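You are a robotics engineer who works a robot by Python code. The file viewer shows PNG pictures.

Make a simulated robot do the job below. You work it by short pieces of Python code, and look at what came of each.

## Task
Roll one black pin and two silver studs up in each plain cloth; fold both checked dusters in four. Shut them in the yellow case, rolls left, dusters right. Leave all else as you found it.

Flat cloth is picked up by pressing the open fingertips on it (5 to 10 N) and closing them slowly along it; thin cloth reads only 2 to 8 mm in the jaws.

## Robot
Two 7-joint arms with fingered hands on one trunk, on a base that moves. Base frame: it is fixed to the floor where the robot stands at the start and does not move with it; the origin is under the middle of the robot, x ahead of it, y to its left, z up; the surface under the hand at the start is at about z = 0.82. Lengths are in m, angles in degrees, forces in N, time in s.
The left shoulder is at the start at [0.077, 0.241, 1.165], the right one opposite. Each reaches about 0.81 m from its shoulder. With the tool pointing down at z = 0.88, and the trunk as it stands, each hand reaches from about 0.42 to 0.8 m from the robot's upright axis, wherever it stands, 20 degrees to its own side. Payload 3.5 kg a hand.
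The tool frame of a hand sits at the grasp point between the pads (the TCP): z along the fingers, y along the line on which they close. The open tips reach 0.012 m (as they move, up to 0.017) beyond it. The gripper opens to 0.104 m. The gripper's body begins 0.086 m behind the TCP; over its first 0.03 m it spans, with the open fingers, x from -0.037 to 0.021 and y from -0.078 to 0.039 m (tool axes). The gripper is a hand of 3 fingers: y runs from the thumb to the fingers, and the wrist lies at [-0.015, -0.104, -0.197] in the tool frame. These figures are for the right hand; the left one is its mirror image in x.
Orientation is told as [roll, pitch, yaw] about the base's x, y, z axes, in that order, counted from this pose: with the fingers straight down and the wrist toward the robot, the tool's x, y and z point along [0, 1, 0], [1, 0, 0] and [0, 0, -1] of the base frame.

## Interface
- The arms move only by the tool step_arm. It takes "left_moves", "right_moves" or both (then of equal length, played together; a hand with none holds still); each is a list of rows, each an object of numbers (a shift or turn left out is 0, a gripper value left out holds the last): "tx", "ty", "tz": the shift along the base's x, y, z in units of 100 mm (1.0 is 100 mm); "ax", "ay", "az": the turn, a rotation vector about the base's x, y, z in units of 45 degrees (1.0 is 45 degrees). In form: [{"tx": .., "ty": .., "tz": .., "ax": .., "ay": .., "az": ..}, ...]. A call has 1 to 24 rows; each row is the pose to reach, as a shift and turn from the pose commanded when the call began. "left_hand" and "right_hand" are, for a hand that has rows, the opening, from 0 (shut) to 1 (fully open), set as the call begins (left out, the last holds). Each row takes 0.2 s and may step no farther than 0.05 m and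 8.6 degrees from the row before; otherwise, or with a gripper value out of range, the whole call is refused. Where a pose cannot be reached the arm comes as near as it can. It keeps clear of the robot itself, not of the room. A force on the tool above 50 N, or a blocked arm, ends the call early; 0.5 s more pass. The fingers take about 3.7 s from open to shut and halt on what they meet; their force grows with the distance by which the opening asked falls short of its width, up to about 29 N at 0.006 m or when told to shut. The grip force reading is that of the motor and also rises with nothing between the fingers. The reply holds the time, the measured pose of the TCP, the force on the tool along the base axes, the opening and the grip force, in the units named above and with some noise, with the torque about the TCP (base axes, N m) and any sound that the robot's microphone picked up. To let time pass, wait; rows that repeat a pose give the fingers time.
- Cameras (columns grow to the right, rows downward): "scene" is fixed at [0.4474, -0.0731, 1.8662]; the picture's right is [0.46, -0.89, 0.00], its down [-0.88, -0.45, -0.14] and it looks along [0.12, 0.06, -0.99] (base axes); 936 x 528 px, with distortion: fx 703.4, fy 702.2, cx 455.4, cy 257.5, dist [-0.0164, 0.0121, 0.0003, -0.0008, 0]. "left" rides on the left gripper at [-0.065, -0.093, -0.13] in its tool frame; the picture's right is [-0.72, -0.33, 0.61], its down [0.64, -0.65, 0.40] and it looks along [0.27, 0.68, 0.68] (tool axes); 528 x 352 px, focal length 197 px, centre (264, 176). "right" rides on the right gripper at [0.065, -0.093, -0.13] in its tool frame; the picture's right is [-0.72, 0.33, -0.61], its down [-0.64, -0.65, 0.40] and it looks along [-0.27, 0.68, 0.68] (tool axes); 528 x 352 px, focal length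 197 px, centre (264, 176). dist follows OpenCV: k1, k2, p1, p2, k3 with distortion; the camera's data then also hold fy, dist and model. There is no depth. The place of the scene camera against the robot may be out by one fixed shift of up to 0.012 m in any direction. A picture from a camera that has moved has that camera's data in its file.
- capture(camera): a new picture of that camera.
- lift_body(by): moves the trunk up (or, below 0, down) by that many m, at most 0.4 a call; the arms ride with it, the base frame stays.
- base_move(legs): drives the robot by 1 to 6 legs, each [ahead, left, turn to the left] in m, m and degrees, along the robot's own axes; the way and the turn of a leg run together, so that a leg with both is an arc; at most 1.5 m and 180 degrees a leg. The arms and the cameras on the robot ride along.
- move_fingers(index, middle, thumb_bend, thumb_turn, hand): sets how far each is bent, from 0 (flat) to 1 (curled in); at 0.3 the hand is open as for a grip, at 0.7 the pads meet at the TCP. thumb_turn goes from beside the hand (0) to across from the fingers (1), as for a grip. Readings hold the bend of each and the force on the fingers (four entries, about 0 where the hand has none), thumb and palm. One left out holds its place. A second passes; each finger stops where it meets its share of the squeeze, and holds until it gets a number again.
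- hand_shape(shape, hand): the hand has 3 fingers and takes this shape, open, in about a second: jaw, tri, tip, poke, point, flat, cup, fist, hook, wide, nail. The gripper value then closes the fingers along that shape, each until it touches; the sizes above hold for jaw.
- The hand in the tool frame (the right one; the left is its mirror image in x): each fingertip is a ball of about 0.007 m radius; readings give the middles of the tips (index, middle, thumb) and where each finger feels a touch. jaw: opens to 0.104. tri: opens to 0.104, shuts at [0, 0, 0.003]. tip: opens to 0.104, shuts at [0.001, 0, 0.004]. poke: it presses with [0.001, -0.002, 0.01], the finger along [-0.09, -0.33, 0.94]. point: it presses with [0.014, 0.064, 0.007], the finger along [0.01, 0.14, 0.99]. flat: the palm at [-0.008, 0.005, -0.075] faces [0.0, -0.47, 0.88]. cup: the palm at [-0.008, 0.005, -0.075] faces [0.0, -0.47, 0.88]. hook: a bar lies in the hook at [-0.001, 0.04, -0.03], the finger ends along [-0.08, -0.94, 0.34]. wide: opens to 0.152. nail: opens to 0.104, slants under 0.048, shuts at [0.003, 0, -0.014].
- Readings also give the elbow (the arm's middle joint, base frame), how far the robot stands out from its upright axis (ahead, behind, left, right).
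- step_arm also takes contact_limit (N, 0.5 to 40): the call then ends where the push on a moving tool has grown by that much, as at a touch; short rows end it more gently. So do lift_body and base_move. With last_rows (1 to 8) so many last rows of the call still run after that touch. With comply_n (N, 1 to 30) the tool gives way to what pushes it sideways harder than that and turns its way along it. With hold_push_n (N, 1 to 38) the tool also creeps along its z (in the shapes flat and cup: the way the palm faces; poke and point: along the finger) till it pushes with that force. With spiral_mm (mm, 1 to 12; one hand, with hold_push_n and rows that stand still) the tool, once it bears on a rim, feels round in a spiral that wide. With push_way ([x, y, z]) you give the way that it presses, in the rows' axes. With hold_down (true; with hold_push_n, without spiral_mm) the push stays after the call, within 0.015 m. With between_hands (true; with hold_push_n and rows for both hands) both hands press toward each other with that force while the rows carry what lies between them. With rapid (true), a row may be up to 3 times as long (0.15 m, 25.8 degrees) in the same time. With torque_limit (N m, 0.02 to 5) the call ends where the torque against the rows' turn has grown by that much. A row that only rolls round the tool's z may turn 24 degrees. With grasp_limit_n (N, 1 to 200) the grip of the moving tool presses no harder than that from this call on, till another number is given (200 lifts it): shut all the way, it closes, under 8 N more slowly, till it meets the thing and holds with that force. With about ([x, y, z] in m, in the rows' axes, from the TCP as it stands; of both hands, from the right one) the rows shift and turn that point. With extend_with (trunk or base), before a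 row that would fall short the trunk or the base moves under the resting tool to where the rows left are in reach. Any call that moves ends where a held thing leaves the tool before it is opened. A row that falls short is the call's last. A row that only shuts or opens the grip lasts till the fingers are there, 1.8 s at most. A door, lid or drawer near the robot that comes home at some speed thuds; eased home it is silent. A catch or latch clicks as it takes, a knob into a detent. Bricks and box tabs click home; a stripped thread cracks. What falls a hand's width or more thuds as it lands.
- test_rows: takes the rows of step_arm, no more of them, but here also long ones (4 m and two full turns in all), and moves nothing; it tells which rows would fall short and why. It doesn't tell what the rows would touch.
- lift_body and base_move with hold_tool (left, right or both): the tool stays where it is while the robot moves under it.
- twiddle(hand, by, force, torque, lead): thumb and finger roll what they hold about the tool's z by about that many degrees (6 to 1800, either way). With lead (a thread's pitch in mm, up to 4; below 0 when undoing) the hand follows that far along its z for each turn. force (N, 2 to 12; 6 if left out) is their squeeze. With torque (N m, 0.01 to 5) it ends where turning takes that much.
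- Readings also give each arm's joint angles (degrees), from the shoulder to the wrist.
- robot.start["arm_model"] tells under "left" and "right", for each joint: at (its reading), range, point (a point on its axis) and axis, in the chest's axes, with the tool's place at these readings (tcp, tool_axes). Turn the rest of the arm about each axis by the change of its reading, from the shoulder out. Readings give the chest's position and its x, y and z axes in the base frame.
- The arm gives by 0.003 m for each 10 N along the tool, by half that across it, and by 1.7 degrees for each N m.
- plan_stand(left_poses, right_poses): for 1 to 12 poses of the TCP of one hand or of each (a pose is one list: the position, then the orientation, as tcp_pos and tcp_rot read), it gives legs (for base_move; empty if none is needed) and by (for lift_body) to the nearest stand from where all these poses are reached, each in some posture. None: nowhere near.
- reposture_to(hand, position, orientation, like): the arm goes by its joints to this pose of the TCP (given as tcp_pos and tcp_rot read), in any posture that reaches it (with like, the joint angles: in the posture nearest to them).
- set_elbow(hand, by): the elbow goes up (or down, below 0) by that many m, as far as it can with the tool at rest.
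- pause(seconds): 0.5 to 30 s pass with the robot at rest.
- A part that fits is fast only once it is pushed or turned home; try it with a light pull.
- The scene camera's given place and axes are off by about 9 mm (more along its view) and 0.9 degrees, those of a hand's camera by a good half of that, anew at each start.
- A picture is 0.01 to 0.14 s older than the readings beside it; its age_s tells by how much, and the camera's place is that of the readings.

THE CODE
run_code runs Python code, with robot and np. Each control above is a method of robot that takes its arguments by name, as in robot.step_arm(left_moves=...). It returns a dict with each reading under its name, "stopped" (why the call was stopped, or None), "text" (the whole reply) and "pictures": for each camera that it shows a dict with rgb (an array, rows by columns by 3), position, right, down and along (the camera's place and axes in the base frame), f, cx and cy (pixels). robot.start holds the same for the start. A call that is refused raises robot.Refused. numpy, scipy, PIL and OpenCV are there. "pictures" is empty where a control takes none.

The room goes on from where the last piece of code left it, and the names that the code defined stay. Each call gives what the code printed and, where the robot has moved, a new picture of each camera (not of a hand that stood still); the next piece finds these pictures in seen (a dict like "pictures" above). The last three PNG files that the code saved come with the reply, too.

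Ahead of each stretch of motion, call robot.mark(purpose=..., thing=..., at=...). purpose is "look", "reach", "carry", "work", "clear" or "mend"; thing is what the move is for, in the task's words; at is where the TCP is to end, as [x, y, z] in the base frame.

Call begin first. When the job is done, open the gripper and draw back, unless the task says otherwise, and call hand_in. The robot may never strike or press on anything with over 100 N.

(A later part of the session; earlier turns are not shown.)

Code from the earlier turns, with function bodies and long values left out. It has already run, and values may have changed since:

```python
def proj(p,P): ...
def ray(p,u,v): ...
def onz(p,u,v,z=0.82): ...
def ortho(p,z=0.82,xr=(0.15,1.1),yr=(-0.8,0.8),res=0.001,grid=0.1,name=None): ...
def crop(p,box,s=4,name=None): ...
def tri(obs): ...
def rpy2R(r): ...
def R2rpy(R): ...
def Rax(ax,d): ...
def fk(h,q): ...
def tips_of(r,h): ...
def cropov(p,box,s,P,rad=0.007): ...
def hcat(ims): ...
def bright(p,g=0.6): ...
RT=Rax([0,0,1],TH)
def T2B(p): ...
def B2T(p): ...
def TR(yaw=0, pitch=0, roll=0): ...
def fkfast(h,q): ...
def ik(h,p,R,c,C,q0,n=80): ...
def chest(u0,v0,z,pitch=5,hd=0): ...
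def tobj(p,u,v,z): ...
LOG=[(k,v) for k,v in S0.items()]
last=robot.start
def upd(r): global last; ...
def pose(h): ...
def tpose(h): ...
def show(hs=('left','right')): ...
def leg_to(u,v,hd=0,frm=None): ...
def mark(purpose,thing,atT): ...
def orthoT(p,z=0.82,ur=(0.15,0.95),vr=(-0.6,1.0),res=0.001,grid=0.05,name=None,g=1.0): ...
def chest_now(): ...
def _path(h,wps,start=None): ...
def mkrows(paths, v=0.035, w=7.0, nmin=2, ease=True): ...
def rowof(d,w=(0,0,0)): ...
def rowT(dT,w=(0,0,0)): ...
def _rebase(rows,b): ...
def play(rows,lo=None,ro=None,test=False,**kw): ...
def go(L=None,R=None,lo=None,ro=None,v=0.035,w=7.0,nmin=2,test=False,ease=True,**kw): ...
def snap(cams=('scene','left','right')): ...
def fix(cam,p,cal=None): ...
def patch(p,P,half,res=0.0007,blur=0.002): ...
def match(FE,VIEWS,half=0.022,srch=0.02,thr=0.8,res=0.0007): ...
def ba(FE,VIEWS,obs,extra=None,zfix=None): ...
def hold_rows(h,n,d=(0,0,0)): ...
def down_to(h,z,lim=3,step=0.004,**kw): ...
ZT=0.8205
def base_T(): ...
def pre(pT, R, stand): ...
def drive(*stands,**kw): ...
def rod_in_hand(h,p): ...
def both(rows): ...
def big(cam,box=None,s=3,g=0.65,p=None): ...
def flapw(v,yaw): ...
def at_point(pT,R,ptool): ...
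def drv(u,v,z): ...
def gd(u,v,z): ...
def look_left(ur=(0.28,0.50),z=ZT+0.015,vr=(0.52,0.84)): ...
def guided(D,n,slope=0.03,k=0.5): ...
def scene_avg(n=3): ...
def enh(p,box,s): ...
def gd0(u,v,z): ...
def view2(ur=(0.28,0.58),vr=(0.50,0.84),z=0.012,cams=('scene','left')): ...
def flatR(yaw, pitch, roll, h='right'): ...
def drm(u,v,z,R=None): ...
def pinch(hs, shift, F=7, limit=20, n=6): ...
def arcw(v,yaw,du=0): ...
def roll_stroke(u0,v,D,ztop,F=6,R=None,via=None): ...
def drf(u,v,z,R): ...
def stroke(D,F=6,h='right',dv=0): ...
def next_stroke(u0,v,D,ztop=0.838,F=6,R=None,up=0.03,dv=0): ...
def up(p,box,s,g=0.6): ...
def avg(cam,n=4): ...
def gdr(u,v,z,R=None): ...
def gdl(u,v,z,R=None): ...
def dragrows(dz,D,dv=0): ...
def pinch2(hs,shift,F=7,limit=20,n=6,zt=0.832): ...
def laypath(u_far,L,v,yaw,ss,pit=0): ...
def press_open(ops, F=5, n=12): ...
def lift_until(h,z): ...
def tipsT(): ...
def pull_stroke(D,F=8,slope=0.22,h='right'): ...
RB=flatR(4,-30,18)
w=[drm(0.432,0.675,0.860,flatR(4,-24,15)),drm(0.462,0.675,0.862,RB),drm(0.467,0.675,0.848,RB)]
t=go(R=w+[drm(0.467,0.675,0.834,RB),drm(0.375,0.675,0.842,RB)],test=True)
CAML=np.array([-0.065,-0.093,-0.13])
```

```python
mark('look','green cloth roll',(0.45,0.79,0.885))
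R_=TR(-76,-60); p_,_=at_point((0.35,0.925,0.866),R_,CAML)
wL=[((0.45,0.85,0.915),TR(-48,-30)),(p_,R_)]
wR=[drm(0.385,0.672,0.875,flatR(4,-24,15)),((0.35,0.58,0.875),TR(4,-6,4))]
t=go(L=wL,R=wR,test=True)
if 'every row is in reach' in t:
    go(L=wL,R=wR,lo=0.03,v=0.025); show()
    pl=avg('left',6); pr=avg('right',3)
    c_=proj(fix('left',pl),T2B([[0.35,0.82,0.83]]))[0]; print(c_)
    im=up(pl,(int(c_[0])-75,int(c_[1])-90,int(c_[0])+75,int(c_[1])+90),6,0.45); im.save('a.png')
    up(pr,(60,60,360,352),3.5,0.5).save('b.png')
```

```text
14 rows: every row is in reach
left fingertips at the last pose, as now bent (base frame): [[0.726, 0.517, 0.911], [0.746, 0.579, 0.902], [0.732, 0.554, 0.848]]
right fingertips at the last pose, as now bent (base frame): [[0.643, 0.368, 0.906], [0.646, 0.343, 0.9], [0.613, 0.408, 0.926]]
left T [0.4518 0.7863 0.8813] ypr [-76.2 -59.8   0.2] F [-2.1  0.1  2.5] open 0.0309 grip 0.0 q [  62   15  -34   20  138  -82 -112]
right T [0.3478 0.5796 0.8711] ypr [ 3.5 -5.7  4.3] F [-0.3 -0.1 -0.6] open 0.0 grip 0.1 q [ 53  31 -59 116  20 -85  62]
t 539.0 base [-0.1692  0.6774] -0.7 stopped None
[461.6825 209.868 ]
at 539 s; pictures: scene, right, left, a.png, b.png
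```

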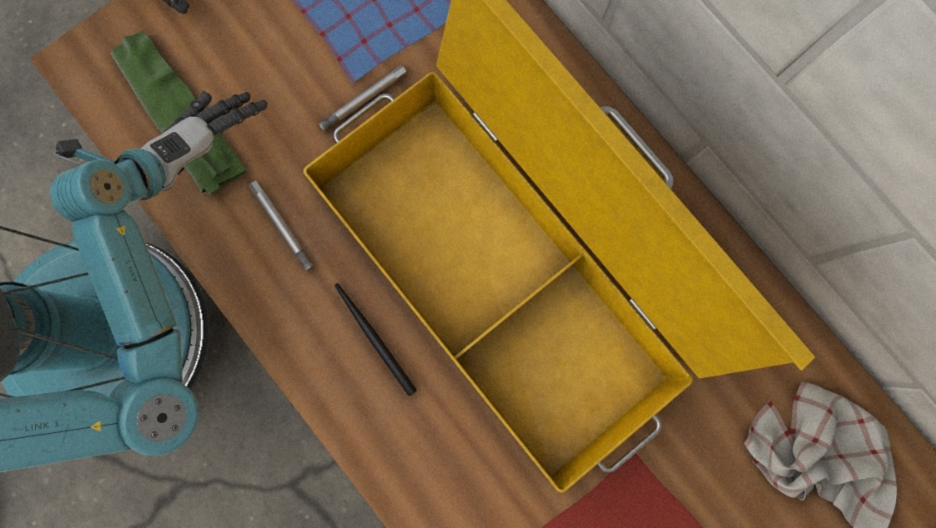

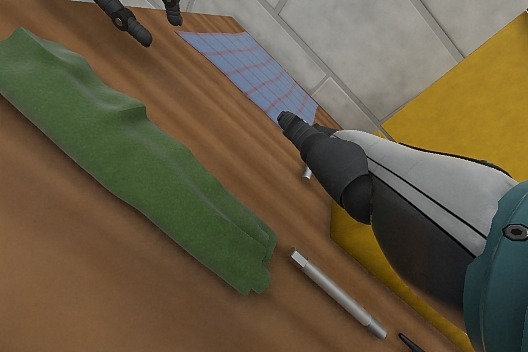

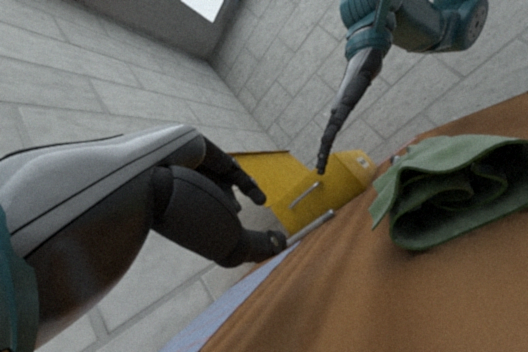

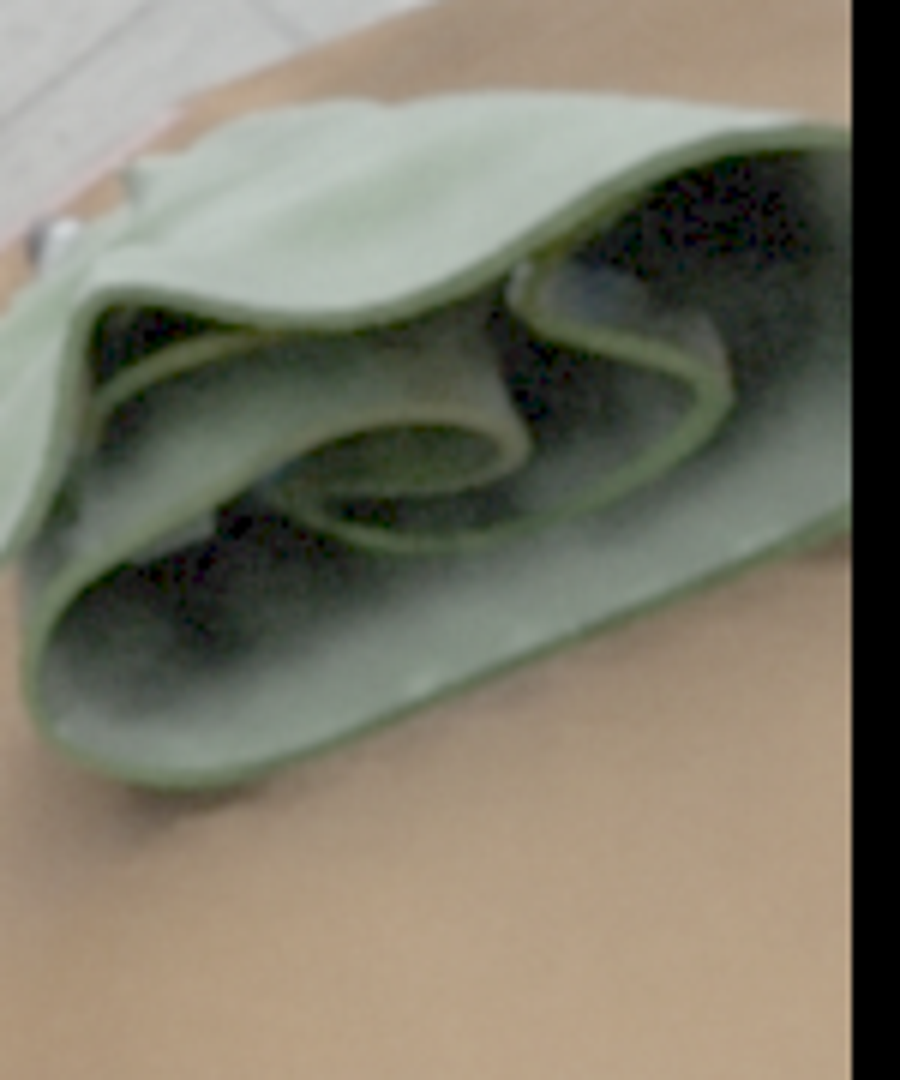

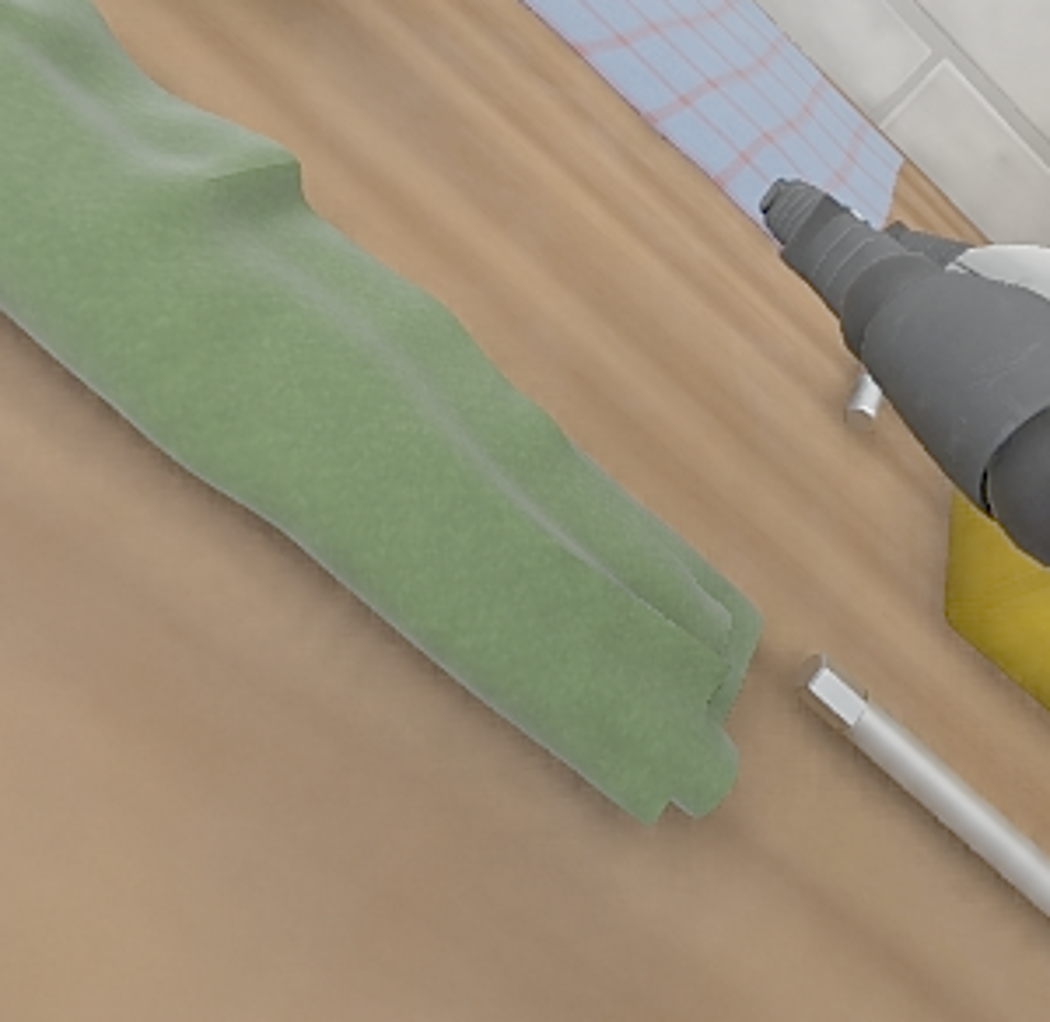

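```python
import inspect
show()
```

```text
left T [0.4518 0.7863 0.8813] ypr [-76.2 -59.8   0.2] F [-2.1  0.1  2.5] open 0.0309 grip 0.0 q [  62   15  -34   20  138  -82 -112]
right T [0.3478 0.5796 0.8711] ypr [ 3.5 -5.7  4.3] F [-0.3 -0.1 -0.6] open 0.0 grip 0.1 q [ 53  31 -59 116  20 -85  62]
t 539.0 base [-0.1692  0.6774] -0.7 stopped None
at 539 s; pictures: none, as the robot has not moved
```

```python
from PIL import Image
p=avg('scene',4)
print(type(p), p.keys())
im=orthoT(p,0.8205,(0.15,0.95),(-0.6,1.0),0.0012,0.1)
print(type(im))
Image.fromarray(np.asarray(im).astype(np.uint8)).save('a.png')
Image.fromarray(p['rgb'].astype(np.uint8)).save('b.png')
pl=avg('left',4)
Image.fromarray(pl['rgb'].astype(np.uint8)).resize((1056,704)).save('c.png')
```

```text
<class 'dict'> dict_keys(['position', 'right', 'down', 'along', 'f', 'cx', 'cy', 'fy', 'dist', 'model', 'age_s', 'rgb'])
<class 'PIL.Image.Image'>
at 539 s; pictures: a.png, b.png, c.png
```

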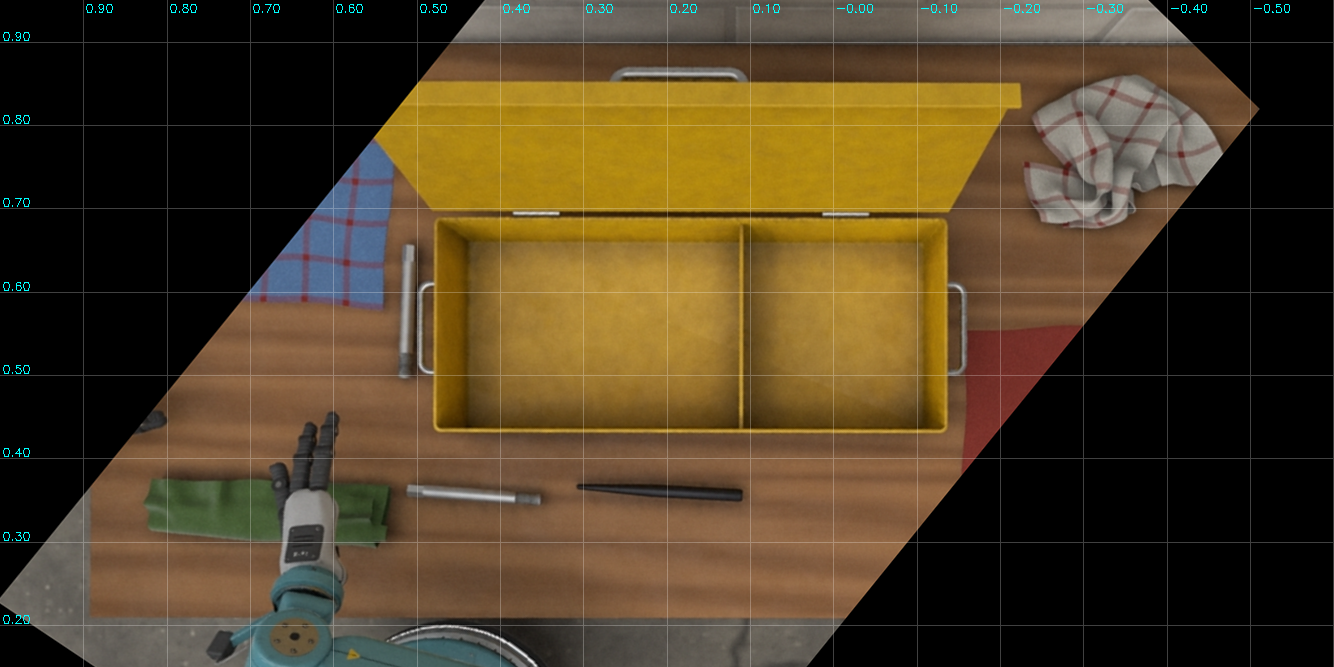

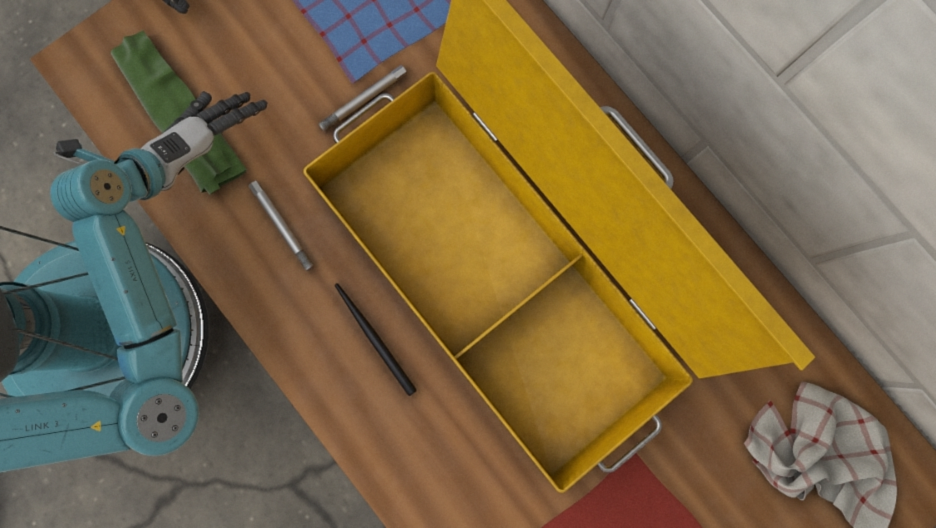

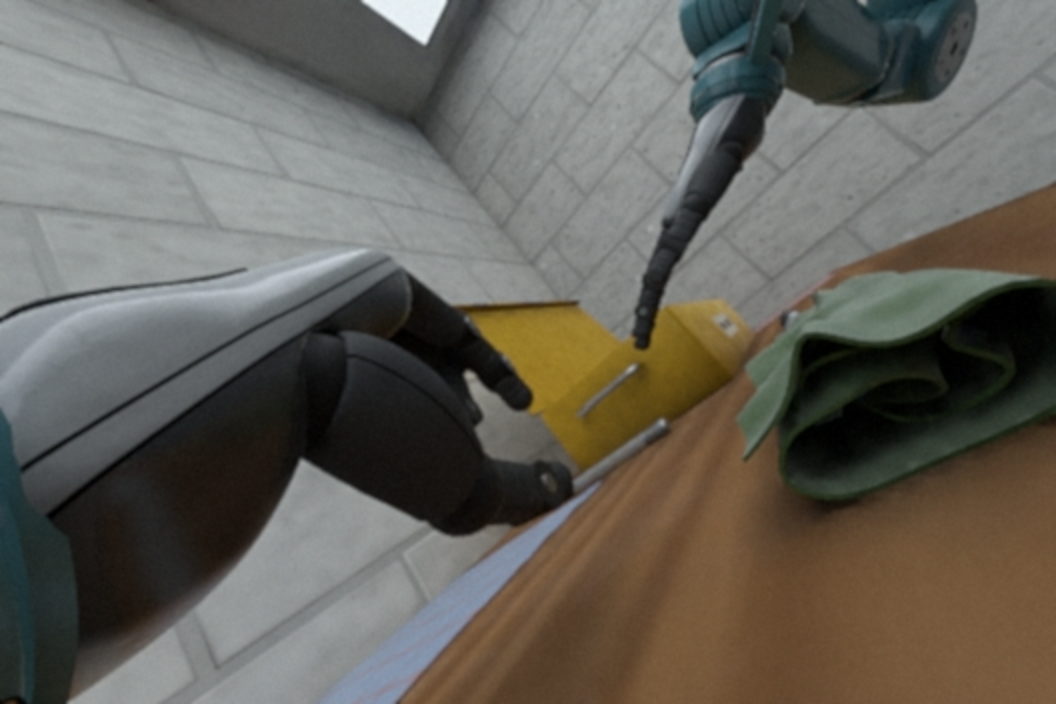

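```python
ps=[snap(('left',))['left'] for i in range(16)]
A=np.mean([q['rgb'].astype(float) for q in ps],0)
import cv2
pl=dict(ps[-1]); 
plf=fix('left',pl)
print(B2T(plf['position']), B2T(plf['along']),B2T(plf['right']),B2T(plf['down']))
# rectify onto the plane v=0.822
def planeview(p,A,v,ur,zr,res=0.0001,g=0.45):
    us=np.arange(ur[1],ur[0],-res); zs=np.arange(zr[1],zr[0],-res)
    U,Z=np.meshgrid(us,zs); P=np.c_[U.ravel(),np.full(U.size,v),Z.ravel()]
    PB=P@RT.T
    d=PB-np.array(p['position']); x=d@np.array(p['right']); y=d@np.array(p['down']); z=d@np.array(p['along'])
    mx=(p['cx']+p['f']*x/z).reshape(U.shape).astype(np.float32); my=(p['cy']+p['f']*y/z).reshape(U.shape).astype(np.float32)
    o=cv2.remap(A.astype(np.float32),mx,my,cv2.INTER_CUBIC)
    o=np.clip(o/140,0,1)**g*255
    return Image.fromarray(o.astype(np.uint8))
planeview(plf,A,0.822,(0.29,0.41),(0.805,0.875)).save('a.png')
pr=avg('right',6); up(pr,(0,0,528,352),2).save('b.png')
view2((0.26,0.44),(0.50,0.88),0.015,('scene',))
```

```text
[0.3515 0.9202 0.8652] [ 0.4831 -0.8388  0.2508] [-0.6102 -0.528  -0.5906] [ 0.628   0.1323 -0.7669]
at 539 s; pictures: a.png, b.png, c.png
```

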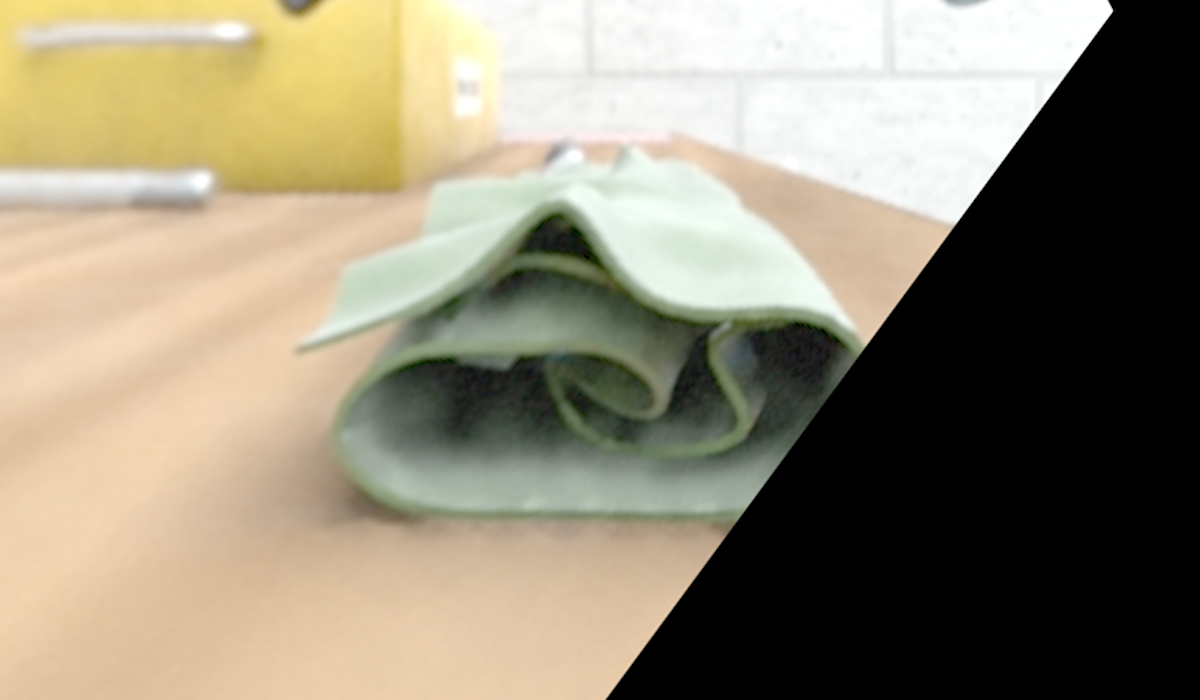

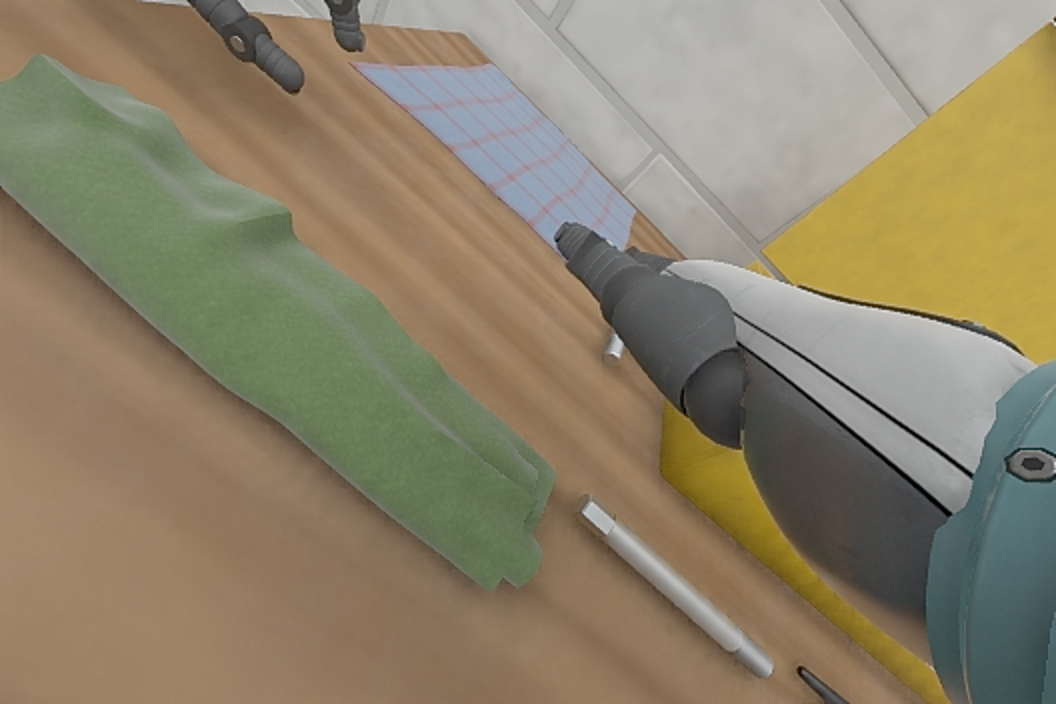

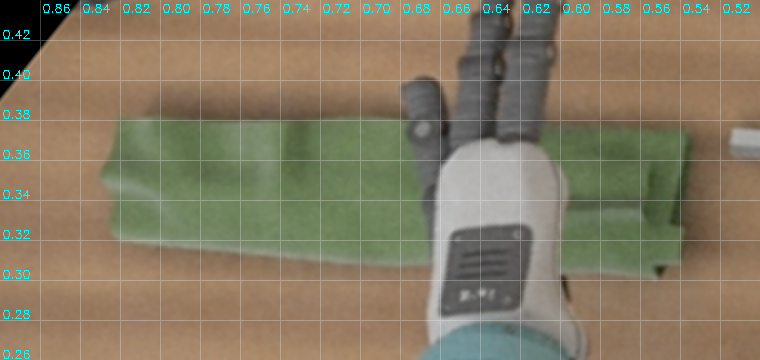

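```python
print(len(LOG))
idx=[i for i,(c,p) in enumerate(LOG) if c=='scene']
print(len(idx), idx[-80:])
from PIL import ImageDraw
# distinct scene pictures
sel=[];prev=None
for i in idx:
    a=LOG[i][1]['rgb'][0:260:4,0:400:4].astype(float)
    if prev is None or np.abs(a-prev).mean()>3.0: sel.append(i); prev=a
print(len(sel),sel)
ims=[]
for i in sel[-36:]:
    im=orthoT(fix('scene',LOG[i][1]),z=ZT+0.01,ur=(0.22,0.60),vr=(0.50,0.88),res=0.0015,grid=0.1,g=0.7)
    ImageDraw.Draw(im).text((5,im.height-14),str(i),fill=(255,255,0)); ims.append(im)
W,H=ims[0].size
M=Image.new('RGB',(W*6,H*6))
for k,im in enumerate(ims): M.paste(im,((k%6)*W,(k//6)*H))
M.save('a.png')
```

```text
290
48 [0, 3, 7, 16, 54, 61, 72, 73, 74, 75, 92, 93, 94, 95, 104, 105, 106, 107, 122, 123, 128, 129, 130, 131, 136, 137, 162, 165, 166, 171, 172, 177, 178, 184, 185, 190, 199, 200, 223, 224, 229, 230, 239, 240, 260, 261, 262, 263]
23 [0, 3, 7, 16, 54, 61, 92, 104, 122, 128, 136, 162, 165, 171, 172, 177, 184, 190, 199, 223, 229, 239, 260]
at 539 s; pictures: a.png
```

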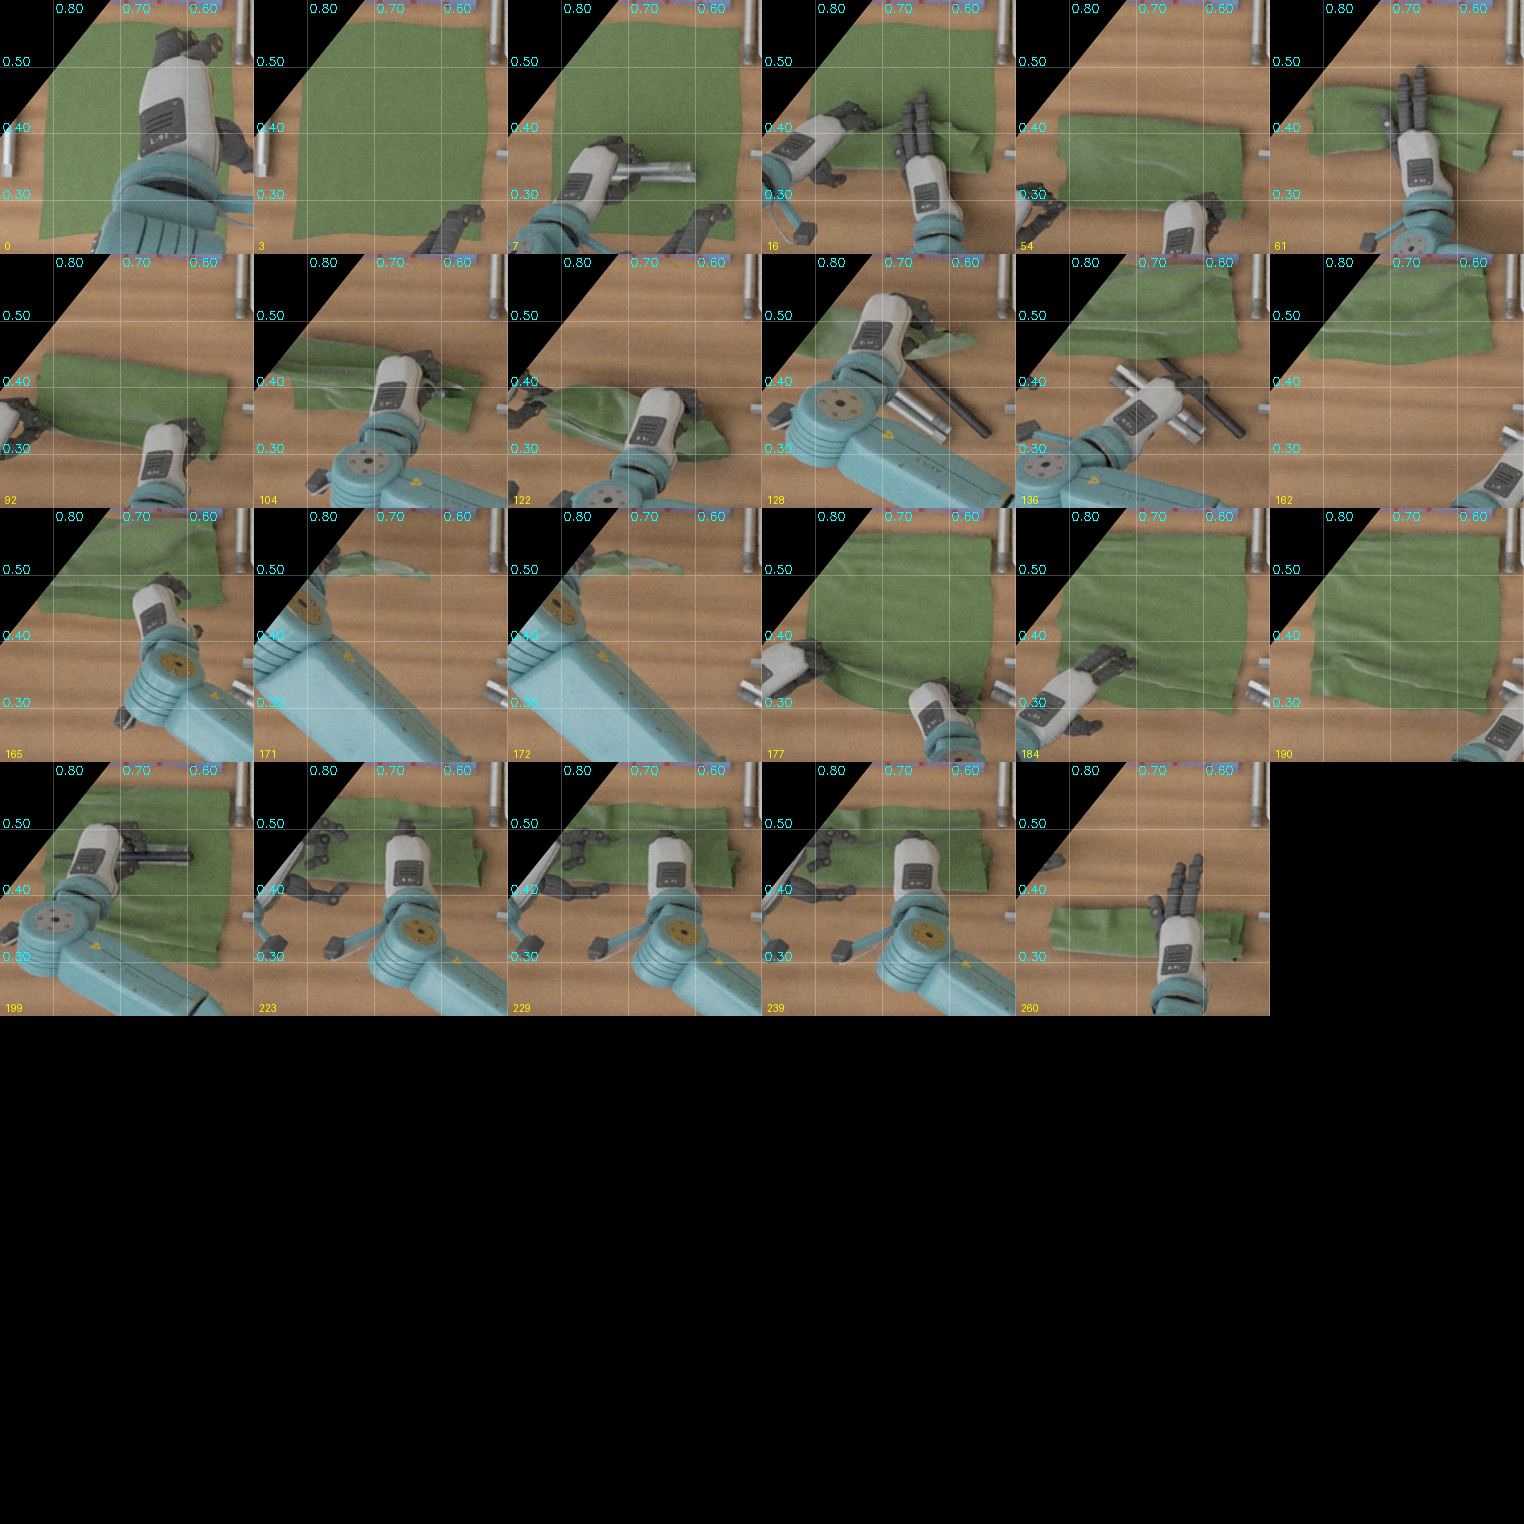

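```python
def sheet(ids,ncol=4,s=0.75):
    ims=[]
    for i in ids:
        c,p=LOG[i]; im=up(p,(0,0,528,352),s,0.7); ImageDraw.Draw(im).text((5,5),f'{i} {c}',fill=(255,255,0)); ims.append(im)
    W,H=ims[0].size; nr=int(np.ceil(len(ims)/ncol)); M=Image.new('RGB',(W*ncol,H*nr))
    for k,im in enumerate(ims): M.paste(im,((k%ncol)*W,(k//ncol)*H))
    return M
L_=[i for i in range(197,262) if LOG[i][0]=='left']; R_=[i for i in range(197,262) if LOG[i][0]=='right']
print(L_,R_)
sheet(L_[:24]).save('a.png'); sheet(R_[:24]).save('b.png')
```

```text
[201, 203, 205, 208, 210, 211, 214, 216, 217, 219, 220, 225, 226, 231, 232, 235, 236, 241, 242, 243, 244, 245, 246, 247, 248, 249, 250, 251, 252, 253, 254, 255, 256] [197, 198, 202, 204, 206, 207, 209, 212, 213, 215, 218, 221, 222, 227, 228, 233, 234, 237, 238, 257, 258, 259]
at 539 s; pictures: a.png, b.png
```

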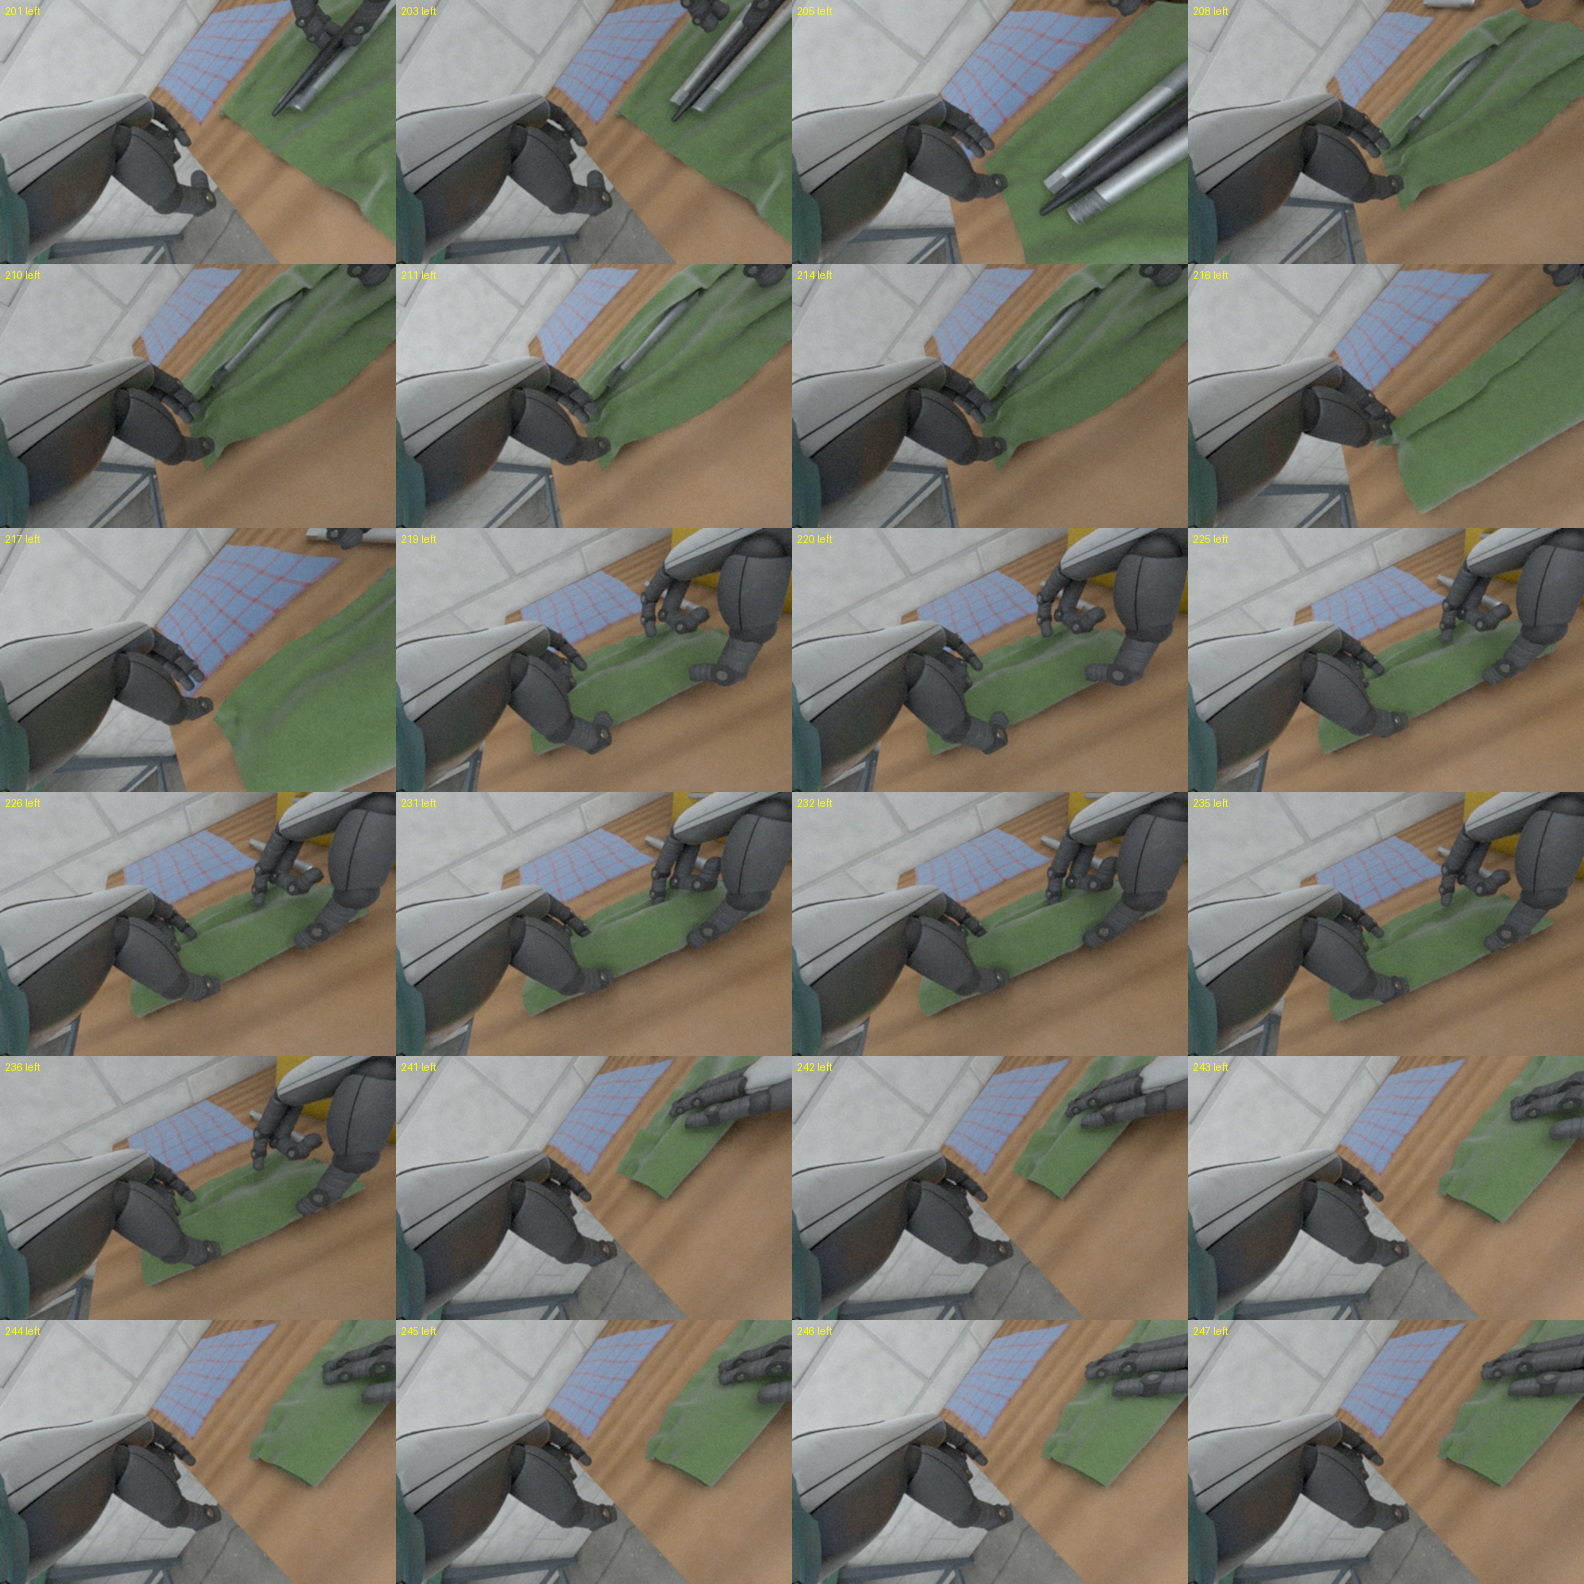

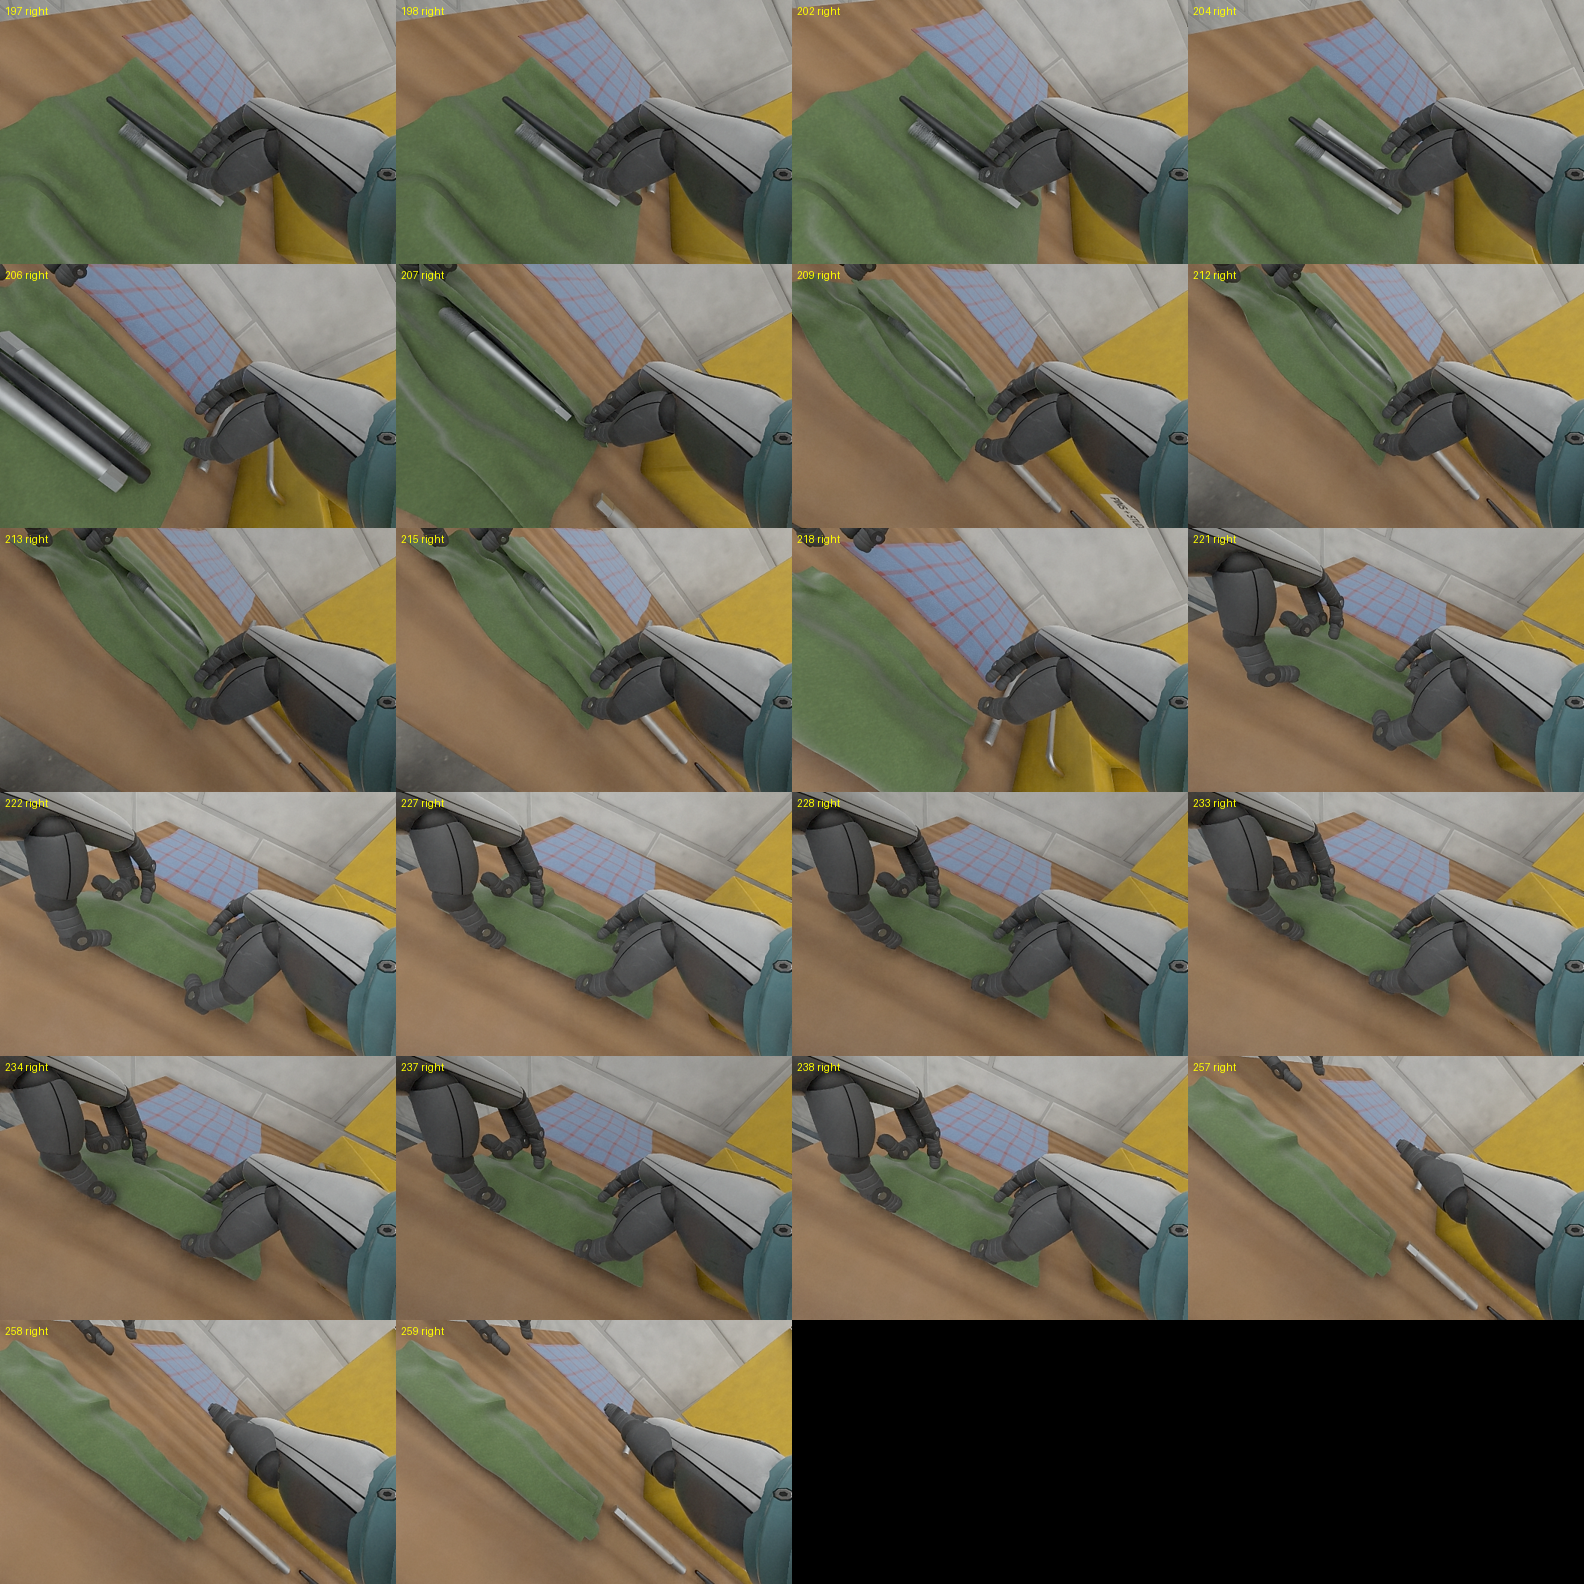

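```python
mark('mend','green cloth: outer end, to roll it again tighter',(0.352,0.795,0.85))
Lw=[((0.44,0.835,0.915),TR(-48,-30)),((0.36,0.80,0.90),TR(0,0))]
Rw=[((0.345,0.575,0.895),TR(0,0)),((0.345,0.58,0.90),TR(0,0))]
go(L=Lw,R=Rw,test=True)
go(L=Lw,R=Rw)
upd(robot.hand_shape(shape='jaw',hand='left')); upd(robot.hand_shape(shape='jaw',hand='right'))
show()
PL=avg('left',6); PR=avg('right',6)
up(PL,(200,0,528,352),3,0.7).save('a.png'); up(PR,(0,0,328,352),3,0.7).save('b.png')
```

```text
16 rows: every row is in reach
left fingertips at the last pose, as now bent (base frame): [[0.67, 0.579, 0.896], [0.651, 0.598, 0.947], [0.63, 0.597, 0.897]]
right fingertips at the last pose, as now bent (base frame): [[0.643, 0.365, 0.924], [0.642, 0.34, 0.919], [0.618, 0.407, 0.947]]
left T [0.3599 0.8002 0.9001] ypr [-0.  -0.4  0. ] F [ 0.3 -0.2  1.1] open 0.1028 grip 0.0 q [ 70  35 -70 113  34 -88  69]
right T [0.3447 0.5805 0.8996] ypr [ 0.1  0.1 -0.1] F [ 0.2 -0.2 -0.7] open 0.0975 grip 0.1 q [ 59  26 -58 114  25 -98  61]
t 544.6 base [-0.1692  0.6774] -0.7 stopped None
at 545 s; pictures: scene, right, left, a.png, b.png
```

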